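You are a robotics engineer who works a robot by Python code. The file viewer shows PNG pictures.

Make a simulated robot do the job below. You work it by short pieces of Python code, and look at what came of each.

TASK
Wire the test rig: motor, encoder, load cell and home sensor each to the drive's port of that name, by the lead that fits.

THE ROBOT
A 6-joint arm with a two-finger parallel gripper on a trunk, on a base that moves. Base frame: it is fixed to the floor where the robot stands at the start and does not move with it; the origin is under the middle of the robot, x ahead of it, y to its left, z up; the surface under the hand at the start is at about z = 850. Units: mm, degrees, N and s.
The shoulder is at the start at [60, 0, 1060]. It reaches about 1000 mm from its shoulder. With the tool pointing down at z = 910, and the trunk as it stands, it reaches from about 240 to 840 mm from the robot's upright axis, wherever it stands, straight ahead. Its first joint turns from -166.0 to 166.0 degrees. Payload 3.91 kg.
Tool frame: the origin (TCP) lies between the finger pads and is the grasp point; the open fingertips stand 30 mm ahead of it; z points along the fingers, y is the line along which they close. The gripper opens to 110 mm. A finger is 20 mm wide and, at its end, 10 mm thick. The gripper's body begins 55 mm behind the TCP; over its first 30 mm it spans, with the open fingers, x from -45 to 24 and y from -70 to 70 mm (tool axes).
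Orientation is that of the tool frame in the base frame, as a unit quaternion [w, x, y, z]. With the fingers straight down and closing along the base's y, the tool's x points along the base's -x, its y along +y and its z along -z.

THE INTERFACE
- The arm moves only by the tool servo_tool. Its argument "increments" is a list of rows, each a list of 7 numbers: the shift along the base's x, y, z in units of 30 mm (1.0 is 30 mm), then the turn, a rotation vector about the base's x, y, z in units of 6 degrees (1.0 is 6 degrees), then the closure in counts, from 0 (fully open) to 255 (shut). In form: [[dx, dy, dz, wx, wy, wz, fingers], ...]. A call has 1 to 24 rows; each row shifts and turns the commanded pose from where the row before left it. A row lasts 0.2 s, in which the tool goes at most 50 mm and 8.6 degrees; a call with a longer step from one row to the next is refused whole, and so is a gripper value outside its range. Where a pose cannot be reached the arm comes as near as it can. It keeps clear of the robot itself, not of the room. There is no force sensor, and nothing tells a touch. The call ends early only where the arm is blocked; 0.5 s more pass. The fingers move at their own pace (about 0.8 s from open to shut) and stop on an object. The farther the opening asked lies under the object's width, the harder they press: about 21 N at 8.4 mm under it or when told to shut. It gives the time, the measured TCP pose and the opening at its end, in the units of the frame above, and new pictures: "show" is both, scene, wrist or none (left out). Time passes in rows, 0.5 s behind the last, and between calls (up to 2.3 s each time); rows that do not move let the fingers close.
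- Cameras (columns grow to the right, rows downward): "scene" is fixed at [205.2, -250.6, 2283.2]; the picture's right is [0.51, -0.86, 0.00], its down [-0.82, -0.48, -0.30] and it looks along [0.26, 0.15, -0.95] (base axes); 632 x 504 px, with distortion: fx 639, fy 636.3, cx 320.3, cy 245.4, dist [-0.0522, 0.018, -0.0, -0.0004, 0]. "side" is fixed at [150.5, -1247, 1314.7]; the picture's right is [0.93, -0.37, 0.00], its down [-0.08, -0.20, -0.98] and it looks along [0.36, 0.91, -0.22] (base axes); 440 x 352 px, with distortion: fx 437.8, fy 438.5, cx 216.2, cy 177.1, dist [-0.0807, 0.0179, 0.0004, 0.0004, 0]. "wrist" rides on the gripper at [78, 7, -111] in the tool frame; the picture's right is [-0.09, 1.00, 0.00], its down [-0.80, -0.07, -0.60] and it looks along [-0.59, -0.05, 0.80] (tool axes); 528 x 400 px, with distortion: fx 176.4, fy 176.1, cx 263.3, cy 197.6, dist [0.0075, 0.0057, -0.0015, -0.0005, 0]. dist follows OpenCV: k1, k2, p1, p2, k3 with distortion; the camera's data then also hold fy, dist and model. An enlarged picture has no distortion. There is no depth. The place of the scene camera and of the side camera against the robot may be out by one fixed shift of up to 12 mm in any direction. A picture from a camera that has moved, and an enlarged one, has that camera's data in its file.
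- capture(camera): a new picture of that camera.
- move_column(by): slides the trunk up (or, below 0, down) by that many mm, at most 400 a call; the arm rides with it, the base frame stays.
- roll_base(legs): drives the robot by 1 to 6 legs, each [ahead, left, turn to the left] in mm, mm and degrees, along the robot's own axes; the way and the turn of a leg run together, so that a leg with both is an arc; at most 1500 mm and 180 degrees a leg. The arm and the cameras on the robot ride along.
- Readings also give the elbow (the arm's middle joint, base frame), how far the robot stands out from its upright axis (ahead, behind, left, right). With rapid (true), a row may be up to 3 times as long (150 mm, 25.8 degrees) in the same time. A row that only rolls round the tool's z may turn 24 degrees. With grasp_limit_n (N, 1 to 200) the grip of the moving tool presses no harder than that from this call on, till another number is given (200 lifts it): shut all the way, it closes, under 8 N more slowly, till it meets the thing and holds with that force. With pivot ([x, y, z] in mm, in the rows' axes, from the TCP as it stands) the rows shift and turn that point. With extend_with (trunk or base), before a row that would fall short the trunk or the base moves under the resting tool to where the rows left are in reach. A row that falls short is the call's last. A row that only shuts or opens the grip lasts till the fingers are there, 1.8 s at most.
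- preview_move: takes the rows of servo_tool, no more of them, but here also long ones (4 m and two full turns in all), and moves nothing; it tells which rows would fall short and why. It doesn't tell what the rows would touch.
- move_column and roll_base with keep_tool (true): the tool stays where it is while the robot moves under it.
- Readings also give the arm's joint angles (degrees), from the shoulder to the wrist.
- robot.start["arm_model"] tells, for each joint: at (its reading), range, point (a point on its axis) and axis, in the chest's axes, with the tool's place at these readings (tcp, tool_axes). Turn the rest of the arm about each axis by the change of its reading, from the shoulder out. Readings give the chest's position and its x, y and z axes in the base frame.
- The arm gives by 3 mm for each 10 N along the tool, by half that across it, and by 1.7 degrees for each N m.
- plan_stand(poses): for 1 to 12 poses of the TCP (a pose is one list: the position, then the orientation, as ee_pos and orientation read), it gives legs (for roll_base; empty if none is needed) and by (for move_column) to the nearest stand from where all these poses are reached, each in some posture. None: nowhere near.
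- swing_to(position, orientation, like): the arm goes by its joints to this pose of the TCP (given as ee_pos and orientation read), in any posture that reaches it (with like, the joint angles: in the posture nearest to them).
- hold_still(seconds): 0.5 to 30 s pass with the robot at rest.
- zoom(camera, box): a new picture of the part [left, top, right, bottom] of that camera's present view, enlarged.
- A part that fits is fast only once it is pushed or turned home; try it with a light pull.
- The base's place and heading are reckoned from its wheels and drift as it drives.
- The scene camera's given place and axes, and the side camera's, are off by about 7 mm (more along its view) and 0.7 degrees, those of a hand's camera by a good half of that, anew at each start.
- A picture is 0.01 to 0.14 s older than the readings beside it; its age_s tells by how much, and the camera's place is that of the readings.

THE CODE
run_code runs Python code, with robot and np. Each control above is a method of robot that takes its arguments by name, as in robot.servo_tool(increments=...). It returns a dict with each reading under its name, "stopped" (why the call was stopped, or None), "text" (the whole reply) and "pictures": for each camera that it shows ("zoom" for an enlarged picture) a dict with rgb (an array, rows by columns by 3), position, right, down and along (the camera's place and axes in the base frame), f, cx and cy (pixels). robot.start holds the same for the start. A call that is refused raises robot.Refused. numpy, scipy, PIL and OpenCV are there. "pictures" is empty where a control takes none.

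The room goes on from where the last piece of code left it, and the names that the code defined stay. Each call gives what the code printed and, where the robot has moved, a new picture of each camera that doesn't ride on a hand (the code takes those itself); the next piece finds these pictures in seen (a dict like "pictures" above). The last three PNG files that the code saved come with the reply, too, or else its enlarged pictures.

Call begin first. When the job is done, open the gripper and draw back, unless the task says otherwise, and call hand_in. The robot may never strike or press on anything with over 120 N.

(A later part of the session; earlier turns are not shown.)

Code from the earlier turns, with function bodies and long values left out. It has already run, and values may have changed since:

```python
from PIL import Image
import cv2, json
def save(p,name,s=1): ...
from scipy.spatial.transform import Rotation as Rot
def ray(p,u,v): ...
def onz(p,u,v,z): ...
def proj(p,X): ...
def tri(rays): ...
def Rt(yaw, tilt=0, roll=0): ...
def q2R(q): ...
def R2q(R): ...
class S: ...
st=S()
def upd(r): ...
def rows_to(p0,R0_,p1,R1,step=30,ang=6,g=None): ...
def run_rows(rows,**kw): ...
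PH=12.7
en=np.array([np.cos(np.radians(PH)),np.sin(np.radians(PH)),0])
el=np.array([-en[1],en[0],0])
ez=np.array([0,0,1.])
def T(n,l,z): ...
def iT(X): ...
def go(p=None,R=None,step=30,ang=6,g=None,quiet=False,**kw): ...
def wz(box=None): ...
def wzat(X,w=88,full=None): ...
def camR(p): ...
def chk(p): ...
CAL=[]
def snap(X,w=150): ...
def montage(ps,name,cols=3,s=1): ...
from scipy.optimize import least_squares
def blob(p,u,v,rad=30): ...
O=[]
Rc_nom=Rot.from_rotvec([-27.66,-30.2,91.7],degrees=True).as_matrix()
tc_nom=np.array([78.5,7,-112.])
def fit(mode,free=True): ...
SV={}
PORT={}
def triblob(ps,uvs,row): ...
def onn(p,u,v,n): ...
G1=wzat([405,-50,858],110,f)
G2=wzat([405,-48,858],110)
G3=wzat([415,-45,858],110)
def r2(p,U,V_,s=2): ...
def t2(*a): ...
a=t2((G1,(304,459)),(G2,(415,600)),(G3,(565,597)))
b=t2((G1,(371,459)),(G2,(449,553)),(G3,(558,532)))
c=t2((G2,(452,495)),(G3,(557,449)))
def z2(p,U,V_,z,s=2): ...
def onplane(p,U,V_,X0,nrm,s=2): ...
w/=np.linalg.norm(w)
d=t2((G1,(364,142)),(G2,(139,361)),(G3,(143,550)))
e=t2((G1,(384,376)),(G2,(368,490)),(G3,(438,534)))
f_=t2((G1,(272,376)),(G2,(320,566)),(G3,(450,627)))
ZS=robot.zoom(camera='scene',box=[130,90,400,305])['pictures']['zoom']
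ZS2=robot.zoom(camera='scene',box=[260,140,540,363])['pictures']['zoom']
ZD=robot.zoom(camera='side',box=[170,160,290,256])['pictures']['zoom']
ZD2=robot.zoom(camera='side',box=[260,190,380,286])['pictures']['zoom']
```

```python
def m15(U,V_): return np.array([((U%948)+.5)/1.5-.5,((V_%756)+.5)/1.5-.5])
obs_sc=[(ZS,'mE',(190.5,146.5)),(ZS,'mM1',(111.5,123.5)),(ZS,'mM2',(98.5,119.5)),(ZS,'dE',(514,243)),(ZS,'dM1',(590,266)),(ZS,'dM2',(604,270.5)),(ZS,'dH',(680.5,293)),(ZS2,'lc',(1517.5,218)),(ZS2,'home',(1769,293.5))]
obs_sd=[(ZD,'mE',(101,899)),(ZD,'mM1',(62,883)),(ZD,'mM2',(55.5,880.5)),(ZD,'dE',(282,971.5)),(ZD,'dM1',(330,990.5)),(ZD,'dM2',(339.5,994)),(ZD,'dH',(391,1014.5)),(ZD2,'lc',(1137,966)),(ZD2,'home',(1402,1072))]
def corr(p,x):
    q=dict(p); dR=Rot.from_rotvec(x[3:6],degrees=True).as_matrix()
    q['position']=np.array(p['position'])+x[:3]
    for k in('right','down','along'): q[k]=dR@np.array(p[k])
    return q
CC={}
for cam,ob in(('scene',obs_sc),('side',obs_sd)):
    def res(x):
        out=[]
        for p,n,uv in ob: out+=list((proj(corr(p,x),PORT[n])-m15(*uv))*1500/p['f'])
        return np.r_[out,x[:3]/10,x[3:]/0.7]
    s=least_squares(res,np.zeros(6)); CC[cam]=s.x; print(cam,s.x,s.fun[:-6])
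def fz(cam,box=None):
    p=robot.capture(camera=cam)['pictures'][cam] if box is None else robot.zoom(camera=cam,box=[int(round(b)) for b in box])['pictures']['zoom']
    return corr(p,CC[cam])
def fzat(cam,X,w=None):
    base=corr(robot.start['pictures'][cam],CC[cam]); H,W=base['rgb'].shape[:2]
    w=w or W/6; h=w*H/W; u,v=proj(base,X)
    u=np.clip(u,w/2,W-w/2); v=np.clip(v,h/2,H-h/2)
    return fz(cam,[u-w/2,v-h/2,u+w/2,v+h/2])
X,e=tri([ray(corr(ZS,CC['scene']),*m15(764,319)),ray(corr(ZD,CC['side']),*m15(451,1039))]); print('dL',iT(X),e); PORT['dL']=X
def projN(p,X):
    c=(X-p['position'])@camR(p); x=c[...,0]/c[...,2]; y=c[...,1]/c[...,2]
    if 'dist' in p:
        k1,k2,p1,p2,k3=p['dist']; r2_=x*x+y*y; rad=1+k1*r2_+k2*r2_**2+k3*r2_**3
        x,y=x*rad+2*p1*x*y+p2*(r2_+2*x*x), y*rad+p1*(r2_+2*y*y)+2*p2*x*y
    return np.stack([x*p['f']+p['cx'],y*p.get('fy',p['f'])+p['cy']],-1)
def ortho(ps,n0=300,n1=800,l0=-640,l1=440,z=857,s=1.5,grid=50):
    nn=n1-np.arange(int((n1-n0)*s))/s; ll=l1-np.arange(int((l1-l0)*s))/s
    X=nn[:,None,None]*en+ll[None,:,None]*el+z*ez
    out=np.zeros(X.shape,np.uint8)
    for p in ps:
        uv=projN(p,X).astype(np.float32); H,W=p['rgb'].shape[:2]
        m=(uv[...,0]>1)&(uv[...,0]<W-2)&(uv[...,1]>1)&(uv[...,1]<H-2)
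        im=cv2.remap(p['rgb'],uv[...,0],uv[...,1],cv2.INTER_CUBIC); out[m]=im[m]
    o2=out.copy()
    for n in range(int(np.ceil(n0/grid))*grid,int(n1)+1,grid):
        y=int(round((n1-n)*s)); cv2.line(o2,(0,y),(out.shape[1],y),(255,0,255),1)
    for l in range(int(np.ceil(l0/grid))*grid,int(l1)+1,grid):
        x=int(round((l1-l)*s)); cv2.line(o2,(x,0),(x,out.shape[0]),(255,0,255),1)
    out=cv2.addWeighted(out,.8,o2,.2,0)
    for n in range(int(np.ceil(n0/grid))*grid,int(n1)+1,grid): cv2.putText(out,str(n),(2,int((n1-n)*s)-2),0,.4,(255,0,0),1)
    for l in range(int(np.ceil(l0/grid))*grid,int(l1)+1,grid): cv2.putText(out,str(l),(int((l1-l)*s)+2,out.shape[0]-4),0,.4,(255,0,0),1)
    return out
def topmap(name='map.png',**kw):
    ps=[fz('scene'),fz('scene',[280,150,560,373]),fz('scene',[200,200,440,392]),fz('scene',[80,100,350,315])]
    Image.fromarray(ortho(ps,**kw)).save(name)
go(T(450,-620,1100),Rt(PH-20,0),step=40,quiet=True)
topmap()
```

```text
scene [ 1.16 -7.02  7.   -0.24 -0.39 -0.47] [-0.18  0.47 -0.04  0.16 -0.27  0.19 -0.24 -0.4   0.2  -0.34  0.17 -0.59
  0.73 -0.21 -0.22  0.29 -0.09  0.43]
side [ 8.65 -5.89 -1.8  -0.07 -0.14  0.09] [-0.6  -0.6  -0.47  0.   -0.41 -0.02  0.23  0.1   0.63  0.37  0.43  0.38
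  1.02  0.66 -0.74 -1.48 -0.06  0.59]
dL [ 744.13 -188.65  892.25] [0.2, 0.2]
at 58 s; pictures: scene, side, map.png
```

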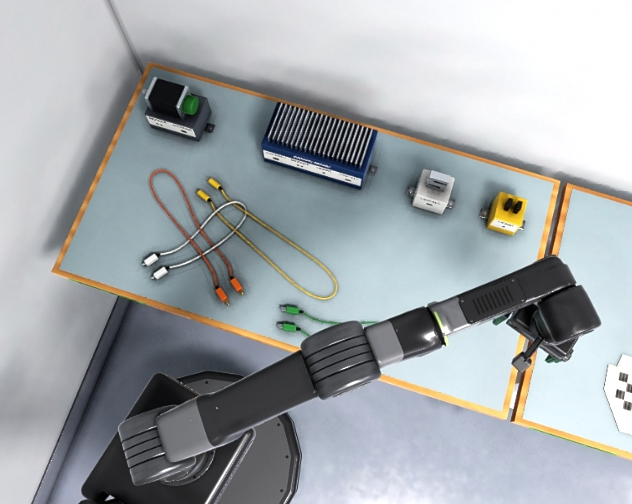

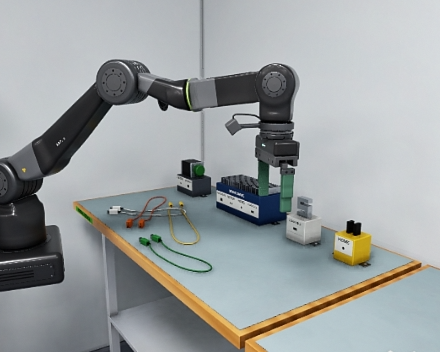

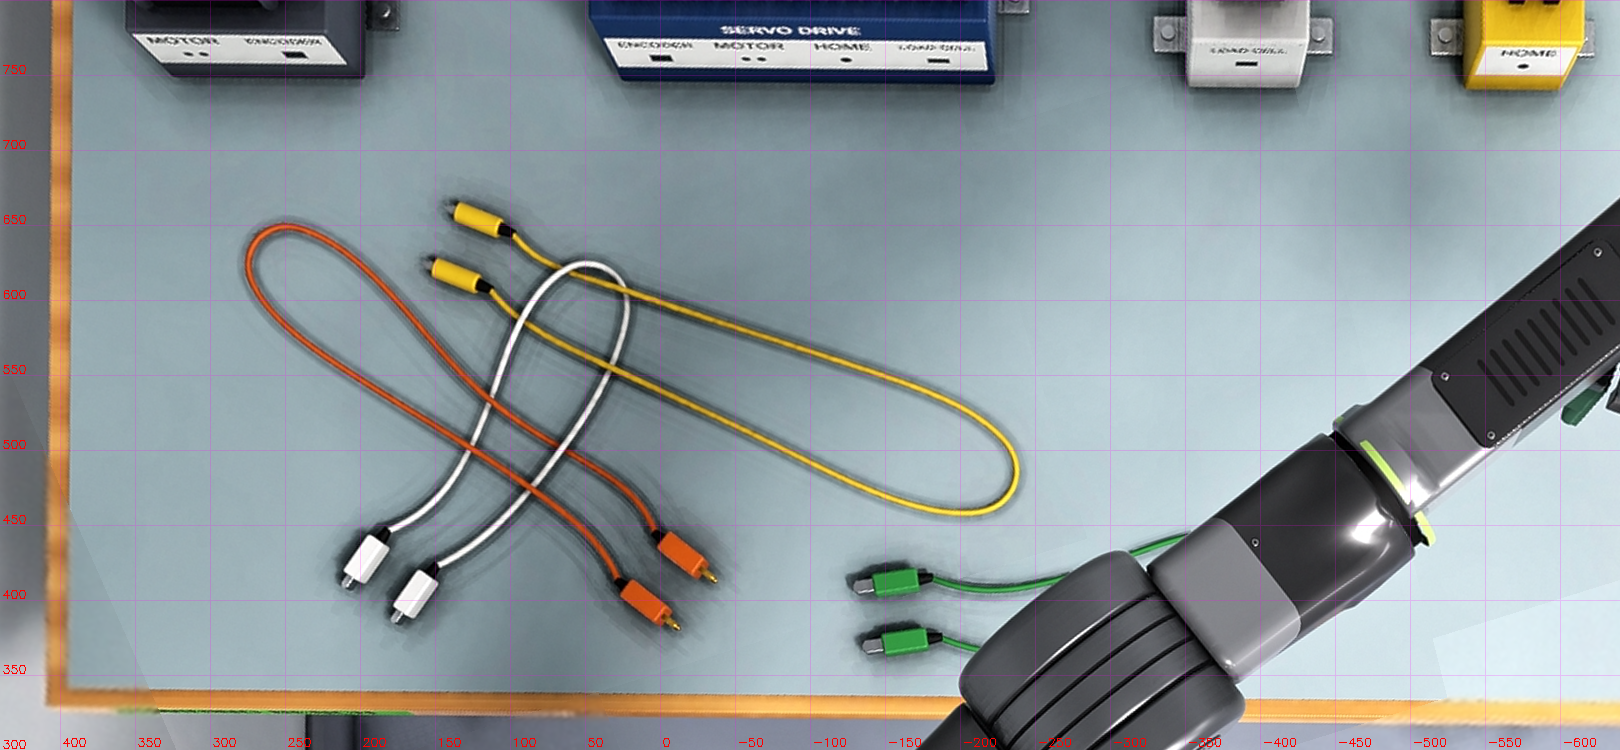

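```python
scn=corr(robot.start['pictures']['scene'],CC['scene'])
print('wall foot',iT(onz(scn,122,300,0)),iT(onz(scn,45,470,0)))
go(T(520,-60,1100),Rt(PH,10),step=40,quiet=True)
r=upd(robot.roll_base(legs=[[28.6,-126.8,0]])); print(r['text'])
def resync(): 
    st.cp=st.p.copy(); st.cR=st.R.copy()
resync()
C2=[]
for (n,l,z,yaw,tilt) in [(660,-100,1000,0,15),(680,-45,945,0,15),(680,-155,945,0,15),(680,-95,945,0,15)]:
    go(T(n,l,z),Rt(PH+yaw,tilt))
    C2.append(wzat(T(746,-100,895),200))
montage(C2,'a.png',2)
for p in C2: print({k:proj(p,PORT[k]).round() for k in('dE','dM1','dM2','dH','dL')})
```

```text
wall foot [419.82 534.17   0.  ] [-214.01  559.48    0.  ]
t: 64.0
ee_pos: [549.9, -68.0, 1097.9]
orientation: [0.087, -0.106, 0.99, 0.011]
grip_width: 109.6
joint angles: [-15.2, 20.8, 0.0, 90.5, -0.4, 58.7, 3.0]
elbow: [189.6, -97.5, 1481.6]
trunk travel left (down, up): [-473.0, 67.0]
robot x, y, heading: [30.0, -125.3, -0.2]
stands out: [558.0, 280.0, 280.0, 280.0]
chest position: [29.9, -124.9, 1057.0]
chest axes: [[1.0, -0.001, -0.0008], [0.001, 1.0, -0.0001], [0.0008, 0.0001, 1.0]]
cmdT [ 660. -100. 1000.] errT [0.84 0.28 0.6 ] rot [-0.19  0.3  -0.1 ] w 109.6 j [-24.0, 41.9, 0.0, 76.5, -4.1, 47.3, 13.7]
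cmdT [680. -45. 945.] errT [ 0.01  0.31 -0.7 ] rot [-0.28  0.06 -0.12] w 109.6 j [-28.9, 49.3, 0.0, 73.7, -6.2, 43.0, 20.3]
cmdT [ 680. -155.  945.] errT [ 1.07 -1.46 -0.5 ] rot [-0.05  0.2  -0.2 ] w 109.6 j [-17.9, 48.4, 0.0, 74.7, -2.0, 42.1, 6.5]
cmdT [680. -95. 945.] errT [ 0.52 -1.57 -1.9 ] rot [-0.3   0.29 -0.11] w 109.6 j [-23.9, 48.7, 0.0, 74.8, -4.5, 42.0, 14.2]
{'dE': array([425., 186.]), 'dM1': array([327., 192.]), 'dM2': array([310., 194.]), 'dH': array([214., 200.]), 'dL': array([114., 206.])}
{'dE': array([458., 182.]), 'dM1': array([340., 190.]), 'dM2': array([319., 192.]), 'dH': array([204., 199.]), 'dL': array([ 84., 206.])}
{'dE': array([465., 182.]), 'dM1': array([344., 190.]), 'dM2': array([322., 192.]), 'dH': array([203., 200.]), 'dL': array([ 79., 207.])}
{'dE': array([464., 182.]), 'dM1': array([343., 190.]), 'dM2': array([322., 192.]), 'dH': array([204., 200.]), 'dL': array([ 81., 207.])}
at 70 s; pictures: scene, side, a.png
```

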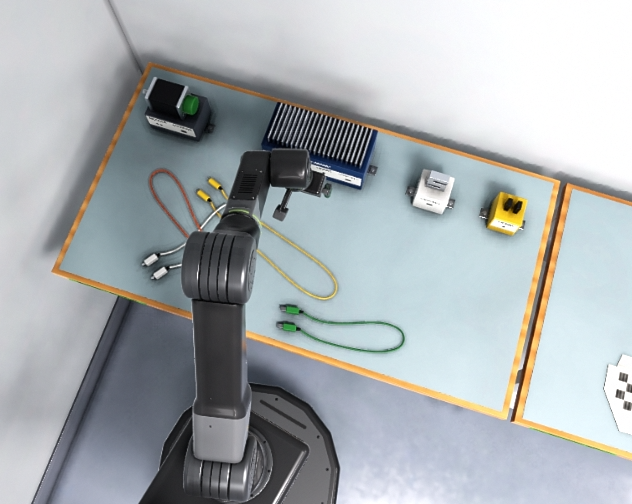

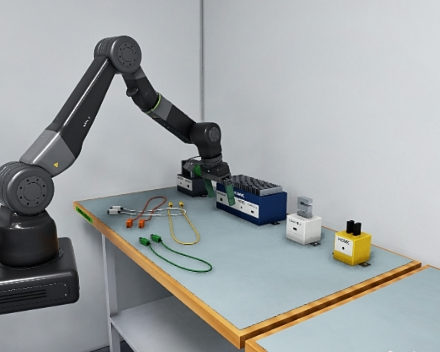

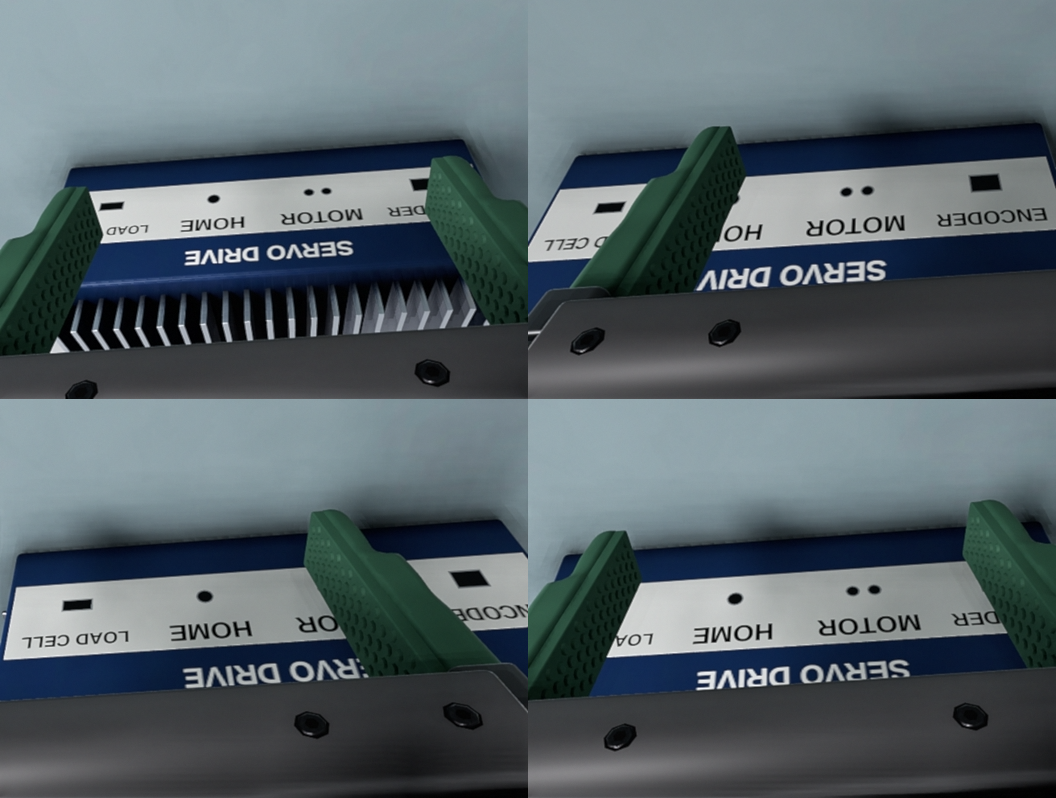

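```python
go(T(560,-300,980),Rt(12.2,15),quiet=True)
def grip(g,**kw):
    st.g=int(g); r=upd(robot.servo_tool(increments=[[0,0,0,0,0,0,st.g]],**kw)); return r['grip_width']
FG=[]
for g,boxes in [(0,[[160,150,248,217],[290,140,378,207]]),(180,[[216,145,304,212]]),(230,[[216,145,304,212]])]:
    w=grip(g); w=upd(robot.hold_still(seconds=0.5))['grip_width']; print(g,w)
    for b in boxes:
        p=wz(b); p['w']=w; FG.append(p)
montage(FG,'a.png',2,2)
```

```text
0 109.6
180 32.5
230 10.5
at 76 s; pictures: scene, side
```

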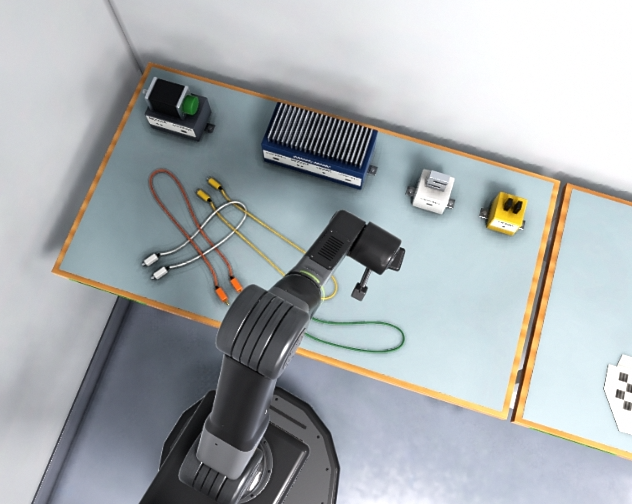

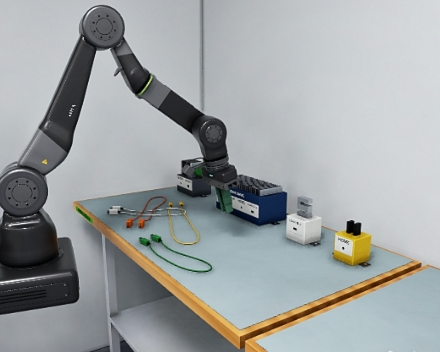

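View /workdir/runs/start0/a.png

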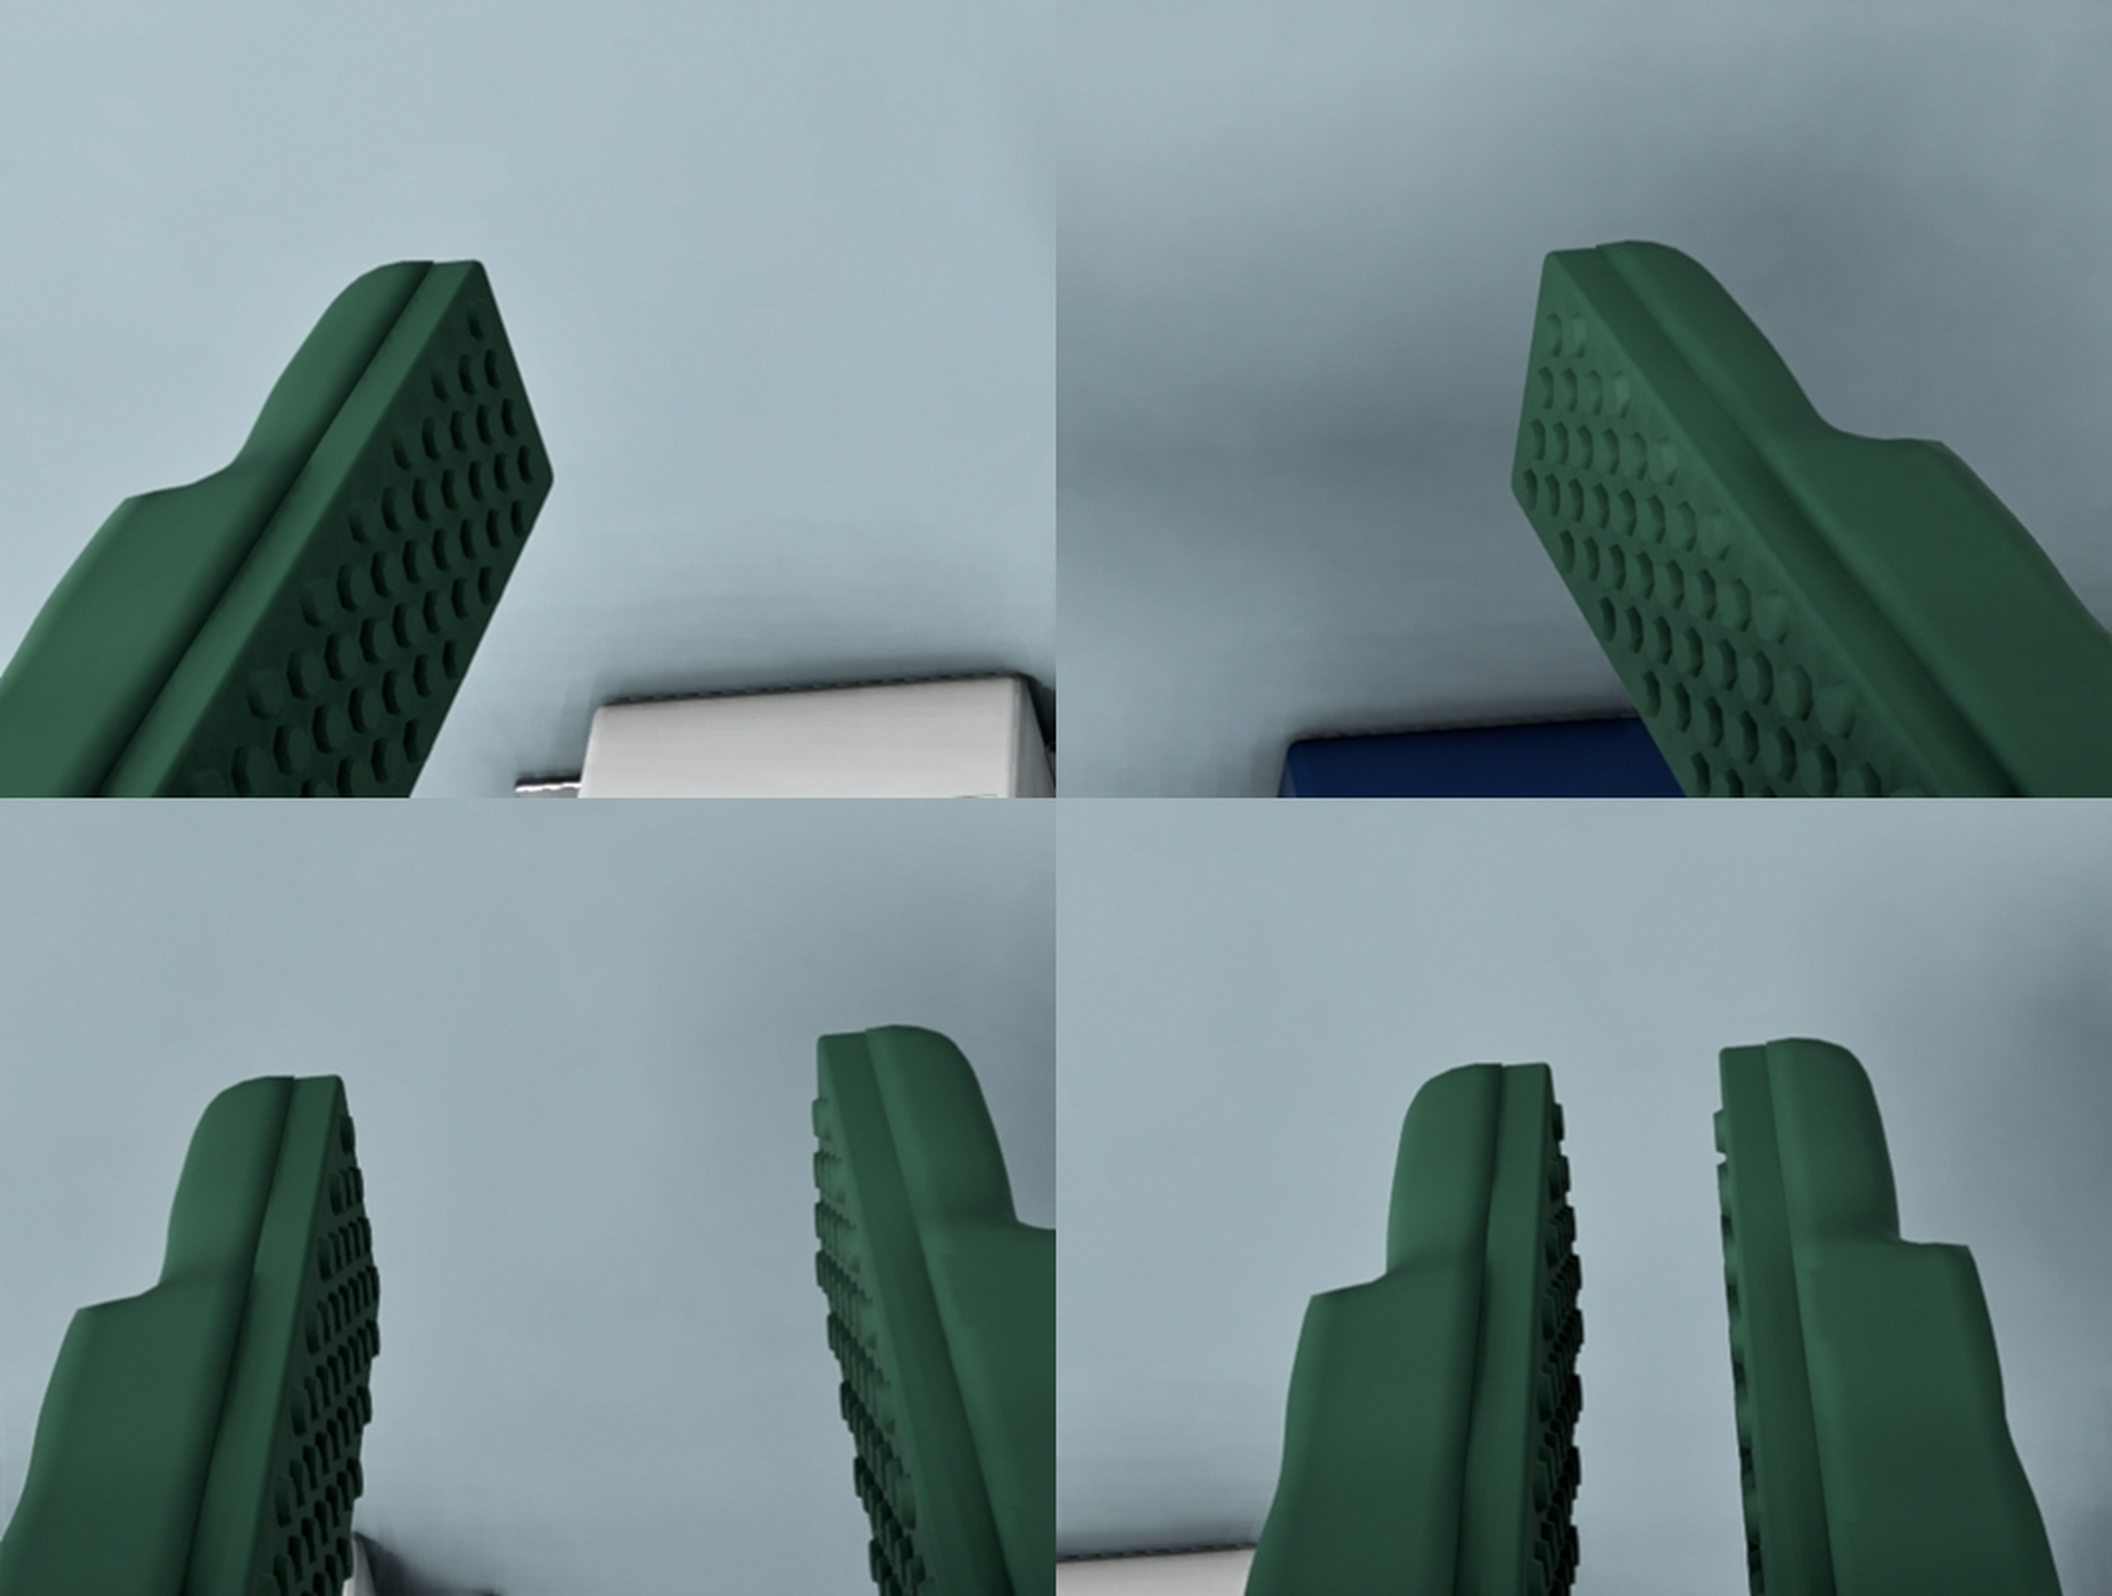

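```python
fo=[(0,-1,1,(481,260)),(1,1,1,(490,252)),(2,-1,1,(340,277)),(2,1,1,(819,238)),(3,-1,1,(493,265)),(3,1,1,(664,250)),(0,-1,-1,(554,480)),(1,1,-1,(455,487))]
def res(x):
    o=x[:3]; C=Rot.from_rotvec(x[3:6],degrees=True).as_matrix()@Rc_nom; out=[]
    for k,sy,sx,(U,V_) in fo:
        p=FG[k]; X=np.array([sx*x[7],sy*(p['w']/2+x[6]),30]); c=C.T@(X-o)
        out+=list((c[:2]/c[2]-(np.array([U+.5,V_+.5])/2-.5-[p['cx'],p['cy']])/p['f'])*c[2])
    return np.r_[out,x[3:6]/0.4*0.1,(x[7]-10)*0.05]
s=least_squares(res,np.r_[tc_nom,0,0,0,0,10]); print(s.x,s.fun)
HE=s.x.copy()
# mean given mount from readings
allp=CAL+sum(SV.values(),[])+C2+[G1,G2,G3]
print(np.mean([(p['position']-p['tp'])@p['tR'] for p in allp],0),np.std([(p['position']-p['tp'])@p['tR'] for p in allp],0))
rv=np.array([Rot.from_matrix(p['tR'].T@camR(p)@Rc_nom.T).as_rotvec(degrees=True) for p in allp]); print(rv.mean(0),rv.std(0))
print(robot.start['pictures'].keys())
```

```text
[  77.51    4.59 -106.64   -0.19    0.09   -0.2     0.91    9.66] [-0.04  0.02  0.01 -0.02  0.03  0.01 -0.03 -0.01 -0.03 -0.03  0.02  0.04
  0.04 -0.03  0.    0.02 -0.05  0.02 -0.05 -0.02]
[  79.23    6.22 -111.76] [0.9  1.02 0.93]
[ 0.07  0.06 -0.19] [0.07 0.08 0.07]
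dict_keys(['scene', 'wrist', 'side'])
at 76 s; pictures: none, as the robot has not moved
```

```python
tc_g=np.mean([(p['position']-p['tp'])@p['tR'] for p in allp],0); Rc_g=Rot.from_rotvec(rv.mean(0),degrees=True).as_matrix()@Rc_nom
def toolpose(p):
    R=camR(p)@Rc_g.T; U_,_,Vt=np.linalg.svd(R); R=U_@Vt
    return p['position']-R@tc_g,R
OB=[(CAL[k],'d'+{'H':'H','M1':'M2','M2':'M1','E':'E','L':'L'}[n],uv) for k,n,uv in O]
for nm,key,row,uvs in [('mE','mot',0,[(157,196),(695,196),(1227,197)]),('mM2','mot',0,[(340,183),(873,184),(1382,185)]),('mM1','mot',0,[(371,181),(904,181),(1408,183)]),('lc','lc',1,[(222,583),(754,580),(1284,582)]),('home','home',2,[(186,979),(716,973),(1262,981)])]:
    for k,(p,(u,v)) in enumerate(zip(SV[key],uvs)): OB.append((p,nm,blob(p,u-528*k,v-399*row)))
for k,d in enumerate([dict(dL=(112,206),dH=(213,199),dM2=(309,192),dM1=(326,191)),dict(dL=(81,207),dM2=(318,192),dM1=(339,190),dE=(457,183)),dict(dL=(77,206),dH=(205,197),dE=(469,180)),dict(dH=(207,200),dM2=(324,192),dM1=(346,190))]):
    for n,uv in d.items(): OB.append((C2[k],n,blob(C2[k],*uv)))
h=lambda U,V_: np.array([U+.5,V_+.5])/2-.5
OB+=[(G1,'ga',h(304,459)),(G2,'ga',h(415,600)),(G3,'ga',h(565,597)),(G1,'gb',h(371,459)),(G2,'gb',h(449,553)),(G3,'gb',h(558,532)),(G2,'gc',h(452,495)),(G3,'gc',h(557,449))]
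pn=sorted(set(o[1] for o in OB)); views=[]
for o in OB:
    if not any(o[0] is v for v in views): views.append(o[0])
TP=[toolpose(v) for v in views]; vi=[[o[0] is v for v in views].index(True) for o in OB]
X0=np.array([tri([ray(o[0],*o[2]) for o in OB if o[1]==n])[0] for n in pn])
def resJ(x):
    o=x[:3]; C=Rot.from_rotvec(x[3:6],degrees=True).as_matrix()@Rc_g; out=[]
    for k,sy,sx,(U,V_) in fo:
        p=FG[k]; X=np.array([sx*x[7],sy*(p['w']/2+x[6]),30]); c=C.T@(X-o)
        out+=list((c[:2]/c[2]-(h(U,V_)-[p['cx'],p['cy']])/p['f'])*c[2]/0.1)
    P=x[8:8+3*len(pn)].reshape(-1,3); D=x[8+3*len(pn):].reshape(-1,6)
    for (p,n,uv),k in zip(OB,vi):
        tp,tR=TP[k]; tp=tp+D[k,:3]; tR=Rot.from_rotvec(D[k,3:],degrees=True).as_matrix()@tR
        c=(tR@C).T@(P[pn.index(n)]-tp-tR@o); out+=list((c[:2]/c[2]-(uv-[p['cx'],p['cy']])/p['f'])*c[2]/0.12)
    return np.r_[out,x[3:6]/0.4,(x[7]-10)/1,(D[:,:3]/0.6).ravel(),(D[:,3:]/0.1).ravel()]
s=least_squares(resJ,np.r_[HE[:3],0,0,0,0.9,10,X0.ravel(),np.zeros(6*len(views))])
print(s.x[:8],np.sqrt(np.mean(s.fun**2)))
D=s.x[8+3*len(pn):].reshape(-1,6); print(D.std(0))
tc=s.x[:3].copy(); Rc=Rot.from_rotvec(s.x[3:6],degrees=True).as_matrix()@Rc_g
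PP={n:X for n,X in zip(pn,s.x[8:8+3*len(pn)].reshape(-1,3))}
for n in pn: print(n,iT(PP[n]))
```

```text
[  78.15    4.79 -106.38   -0.2    -0.22    0.02    0.93    9.69] 0.4748452825562649
[0.44 0.63 0.42 0.03 0.03 0.03]
dE [747.45  -9.26 889.89]
dH [ 746.34 -129.14  889.67]
dL [ 745.79 -189.28  889.52]
dM1 [746.9  -64.2  889.78]
dM2 [746.81 -74.2  889.77]
ga [ 411.16 -131.75  865.82]
gb [ 403.33 -133.19  865.97]
gc [ 403.93 -132.71  853.54]
home [ 744.74 -569.52  887.39]
lc [ 746.1  -388.85  889.15]
mE [749.82 229.56 889.96]
mM1 [751.08 298.36 889.36]
mM2 [750.89 288.36 889.42]
at 76 s; pictures: none, as the robot has not moved
```

```python
def fix(p):
    tp,tR=toolpose(p); q=dict(p); C=tR@Rc
    q['position']=tp+tR@tc; q['right'],q['down'],q['along']=C[:,0],C[:,1],C[:,2]; q['P']=tp; q['Rt']=tR
    return q
def wz(box=None):
    if box is None: r=robot.capture(camera='wrist'); p=r['pictures']['wrist']
    else: r=robot.zoom(camera='wrist',box=[int(round(b)) for b in box]); p=r['pictures']['zoom']
    p['tp']=st.p.copy(); p['cp']=st.cp.copy(); p['cR']=st.cR.copy()
    return fix(p)
for n in PORT: PORT[n]=PP[n]
for cam,ob in(('scene',obs_sc),('side',obs_sd)):
    def res(x):
        out=[]
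        for p,n,uv in ob: out+=list((proj(corr(p,x),PORT[n])-m15(*uv))*1500/p['f'])
        return np.r_[out,x[:3]/10,x[3:]/0.7]
    s=least_squares(res,np.zeros(6)); CC[cam]=s.x; print(cam,s.x,np.abs(s.fun[:-6]).max())
def G(w): return int(round(np.clip(255*(1-w/110.),0,255)))
grip(G(24))
go(T(572,20,1000),Rt(PH+61,0),quiet=True)
go(T(572,30,930),Rt(PH+61,0))
A=wzat(T(585,75,855),160); save(A,'a.png',2)
go(T(545,80,930),Rt(PH+61,0))
B=wzat(T(585,75,855),160); save(B,'b.png',2)
```

```text
scene [ 2.71 -6.6   3.6  -0.27 -0.43 -0.44] 9.128312555131489
side [  0.88 -12.62   1.44  -0.17  -0.07  -0.15] 4.306598708929001
cmdT [572.  30. 930.] errT [ 1.12 -0.89  2.1 ] rot [-0.3   0.21  0.04] w 24.3 j [-38.0, 46.4, 0.0, 80.0, -0.1, 53.8, -35.7]
cmdT [545.  80. 930.] errT [-0.8  -1.83  2.1 ] rot [-0.3   0.21 -0.12] w 24.3 j [-44.2, 45.6, 0.0, 81.7, -0.2, 52.9, -29.5]
at 82 s; pictures: scene, side, a.png, b.png
```

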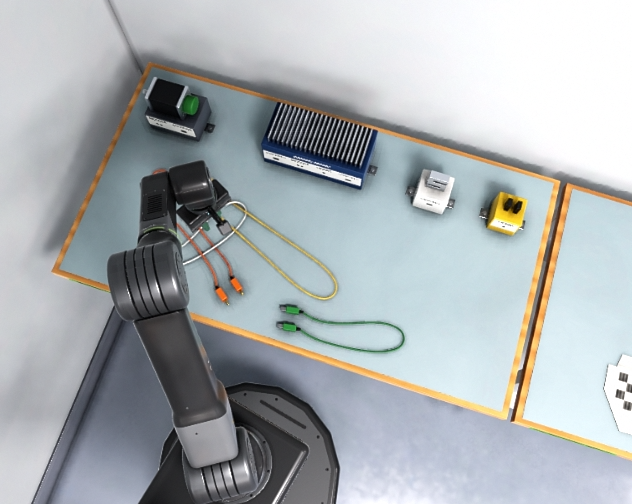

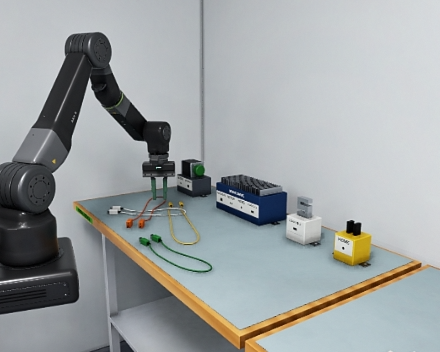

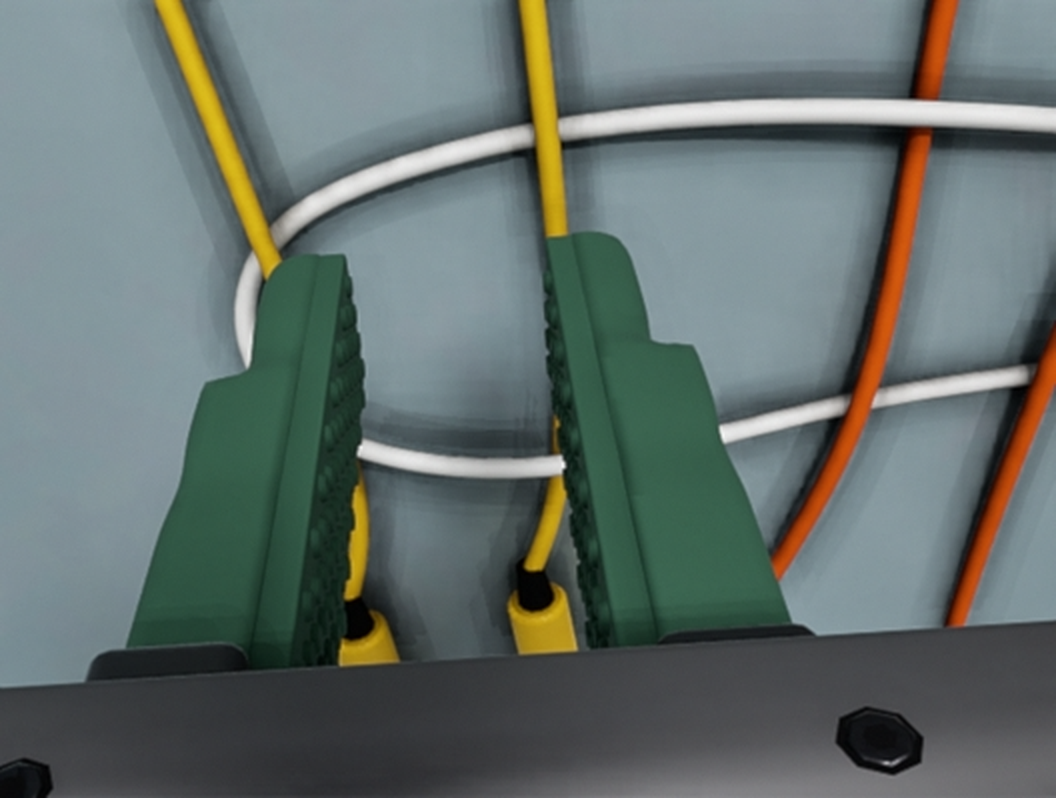

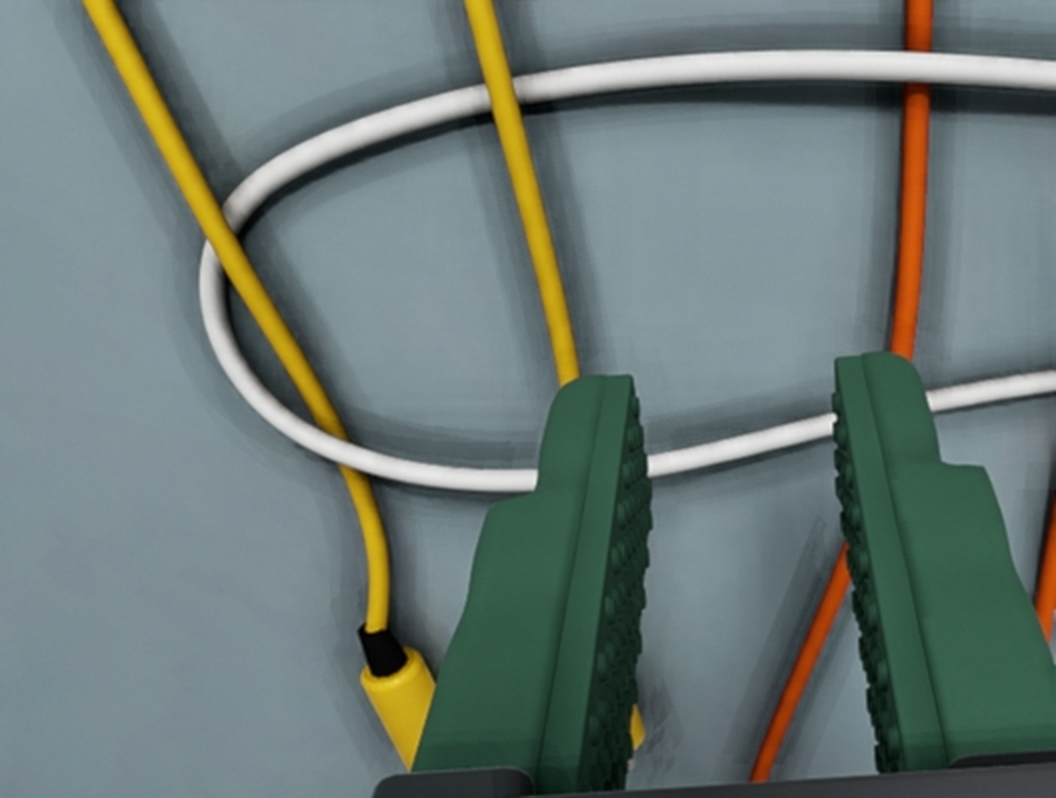

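```python
PORT['mM1'],PORT['mM2']=PP['mM2'],PP['mM1']
for cam,ob in(('scene',obs_sc),('side',obs_sd)):
    def res(x):
        out=[]
        for p,n,uv in ob: out+=list((proj(corr(p,x),PORT[n])-m15(*uv))*1500/p['f'])
        return np.r_[out,x[:3]/10,x[3:]/0.7]
    s=least_squares(res,np.zeros(6)); CC[cam]=s.x; print(cam,s.x,np.abs(s.fun[:-6]).max())
def t2(*a):
    X,e=tri([r2(p,*uv) for p,uv in a]); print(iT(X),e); return X
a=t2((A,(547,128)),(B,(503,94)))
b=t2((A,(268,248)),(B,(220,230)))
c=t2((A,(926,113)),(B,(919,67)))
d=t2((A,(354,601)),(B,(375,629)))
print(iT(z2(B,568,375,853)),iT(z2(B,345,450,853)),iT(z2(B,540,235,855)))
print(iT(A['P']),iT(B['P']))
```

```text
scene [ 2.39 -5.31  3.72 -0.32 -0.44 -0.46] 0.6338851389644541
side [  0.49 -12.7    1.63  -0.17  -0.07  -0.16] 0.7660760016641448
[556.43  33.56 849.29] [0.58, 0.58]
[608.45  23.91 850.48] [0.29, 0.29]
[502.23  66.3  849.55] [0.18, 0.18]
[642.98  96.91 856.56] [0.36, 0.36]
[577.09  75.62 853.  ] [620.12  64.66 853.  ] [564.47  53.04 855.  ]
[573.19  28.95 930.39] [544.26  79.18 930.48]
at 82 s; pictures: none, as the robot has not moved
```

```python
Y1=T(566,55,853)
go(T(566,55,930),Rt(PH+62,0),quiet=True)
go(T(566,55,895),step=15)
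A=wzat(Y1,120); save(A,'a.png',2)
B=fzat('side',Y1,50); save(B,'b.png',2)
print(iT(A['P']),proj(B,A['P']+A['Rt']@[0,0,30])*2,proj(B,T(556.4,33.6,850))*2,proj(B,T(608.4,23.9,850))*2,B['f'])
```

```text
cmdT [566.  55. 895.] errT [ 1.25 -0.99  1.  ] rot [-0.25 -0.05  0.19] w 24.3 j [-40.7, 50.0, 0.0, 80.5, -0.2, 49.5, -34.0]
[566.22  56.33 895.17] [432.28 290.56] [444.01 399.14] [694.81 367.48] 3822.6
at 84 s; pictures: scene, side, a.png, b.png
```

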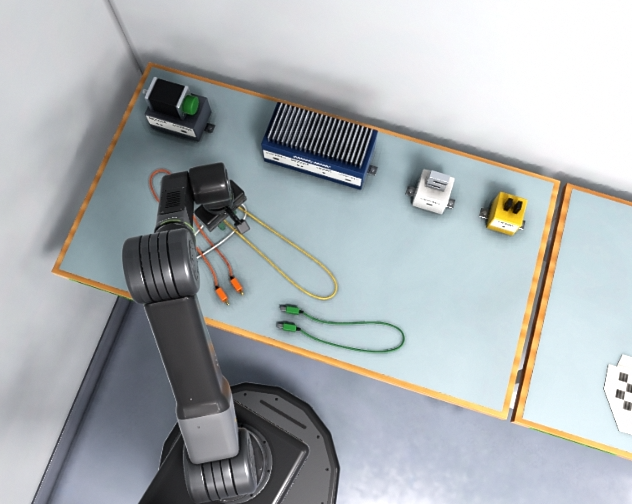

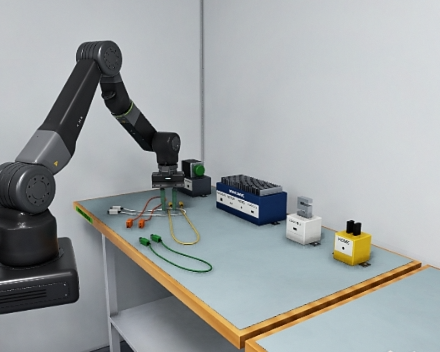

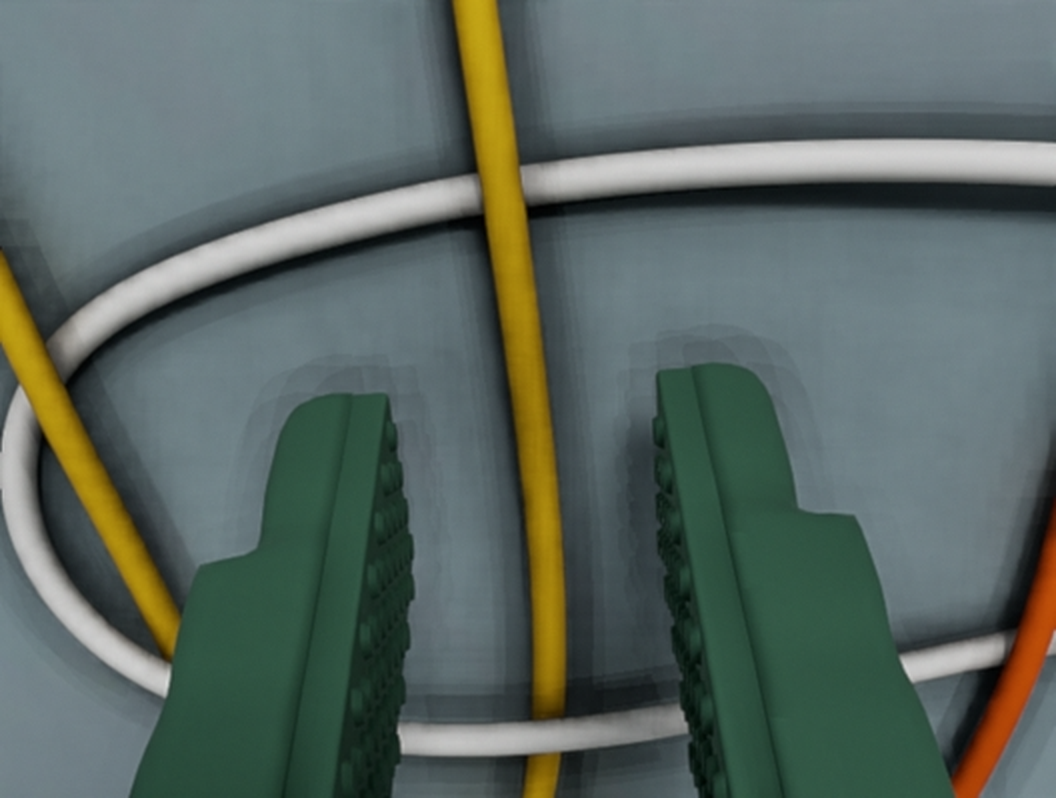

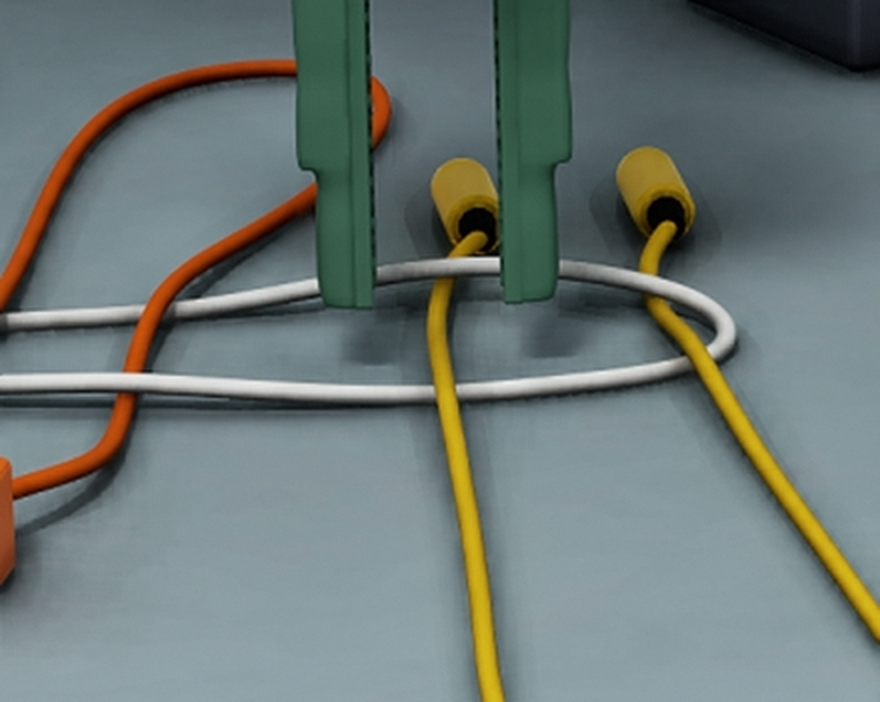

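```python
t2((A,(502,190)),(B,(447,392)));t2((A,(545,736)),(B,(447,272)))
go(T(566,56,880),step=6)
print(iT(wz()['P']))
print(grip(255,grasp_limit_n=10))
A=wzat(Y1,120)
go(T(570,62,925),step=8)
B=fzat('side',T(575,70,885),70)
montage([A,B],'a.png',2,1.5)
```

```text
[556.56  34.57 851.22] [0.88, 0.88]
[588.02  92.54 856.34] [0.78, 0.78]
cmdT [566.  56. 880.] errT [-0.01 -0.78  0.4 ] rot [-0.09 -0.07  0.19] w 24.3 j [-40.8, 51.4, 0.0, 80.8, -0.2, 47.8, -33.9]
[563.6   55.92 881.82]
3.7
cmdT [570.  62. 925.] errT [-0.7  -1.17 -0.3 ] rot [-0.43 -0.19  0.19] w 3.7 j [-41.3, 47.5, 0.0, 78.9, -0.4, 53.6, -33.4]
at 89 s; pictures: scene, side, a.png
```

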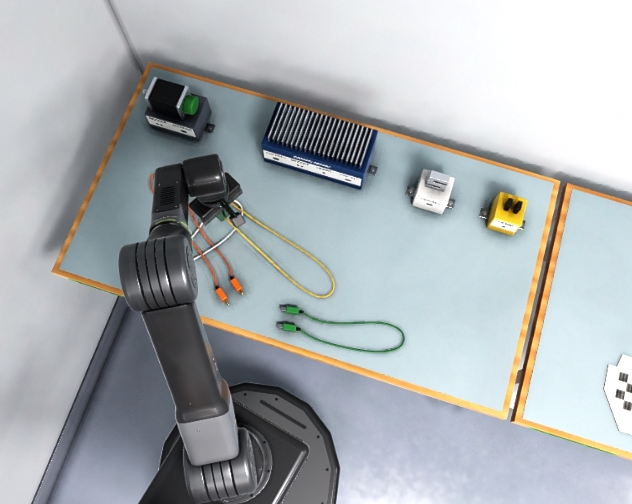

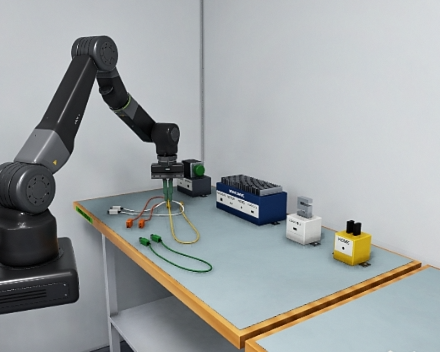

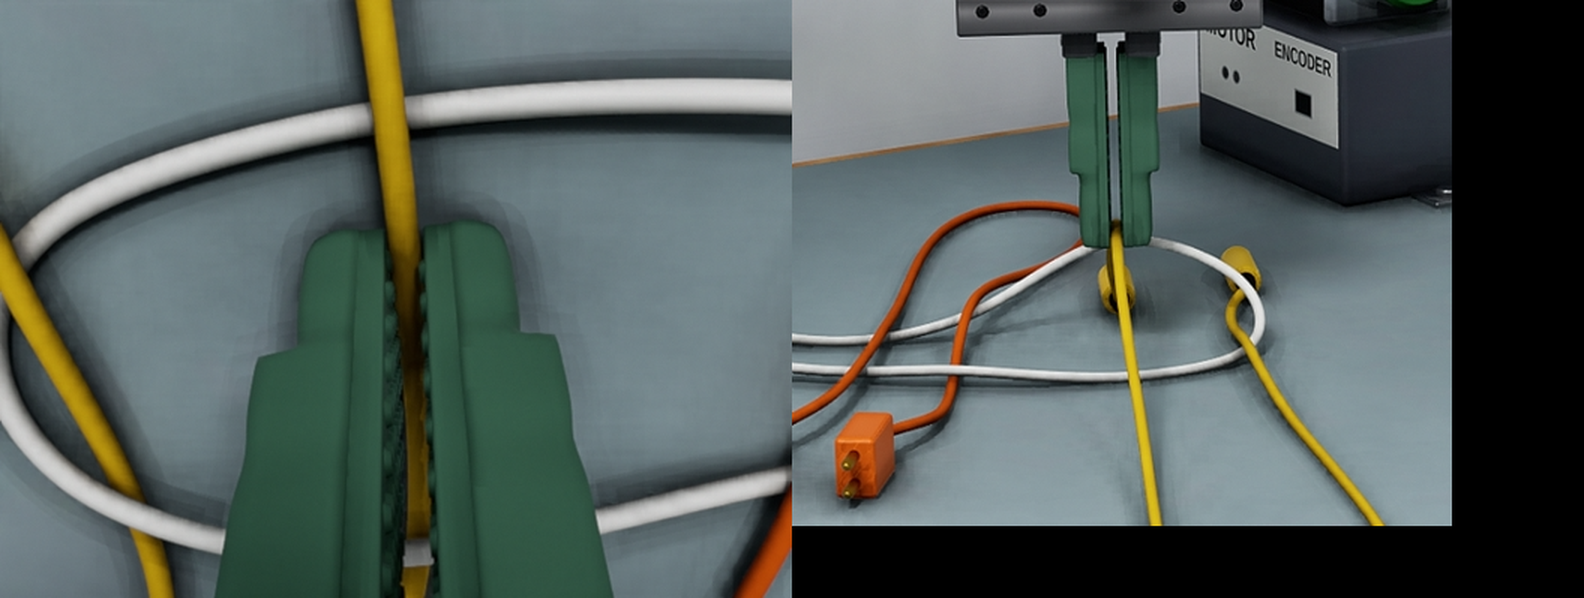

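```python
def tip_go(X,R,zoff=26,**kw):
    # move so that the tool point (0,0,zoff) reaches X, interpolating that point
    return pt_go(X,R,np.array([0,0,zoff]),**kw)
def pt_go(X,R,off,step=10,ang=5,g=None,quiet=False,**kw):
    if g is not None: st.g=g
    X=np.array(X,float); X0=st.cp+st.cR@off
    w=Rot.from_matrix(R@st.cR.T).as_rotvec(degrees=True)
    n=int(max(1,np.ceil(np.linalg.norm(X-X0)/step),np.ceil(np.linalg.norm(w)/ang)))
    rows=[];pp=st.cp
    for i in range(1,n+1):
        Ri=Rot.from_rotvec(w*i/n,degrees=True).as_matrix()@st.cR; pi=X0+(X-X0)*i/n-Ri@off
        rows.append([*map(float,(pi-pp)/30),*map(float,w/n/6),st.g]); pp=pi
    r=run_rows(rows,**kw); st.cp=pp; st.cR=R
    e=st.p-pp; er=Rot.from_matrix(st.R@R.T).as_rotvec(degrees=True)
    if not quiet: print('cmdT',iT(pp),'errT',iT(e),'rot',er,'w',r['grip_width'],'j',r['joint angles'])
    return r
tip_go(T(560,42,915),Rt(PH+62,-45),step=5)
B=fzat('side',T(575,70,885),70); A=wzat(T(575,70,865),200)
montage([A,B],'a.png',2,1.5)
```

```text
cmdT [568.63  58.23 933.38] errT [1.38 0.28 0.12] rot [-0.11  0.29  0.23] w 3.7 j [-47.5, 64.4, 0.0, 56.5, -19.1, 100.3, -23.8]
at 92 s; pictures: scene, side, a.png
```

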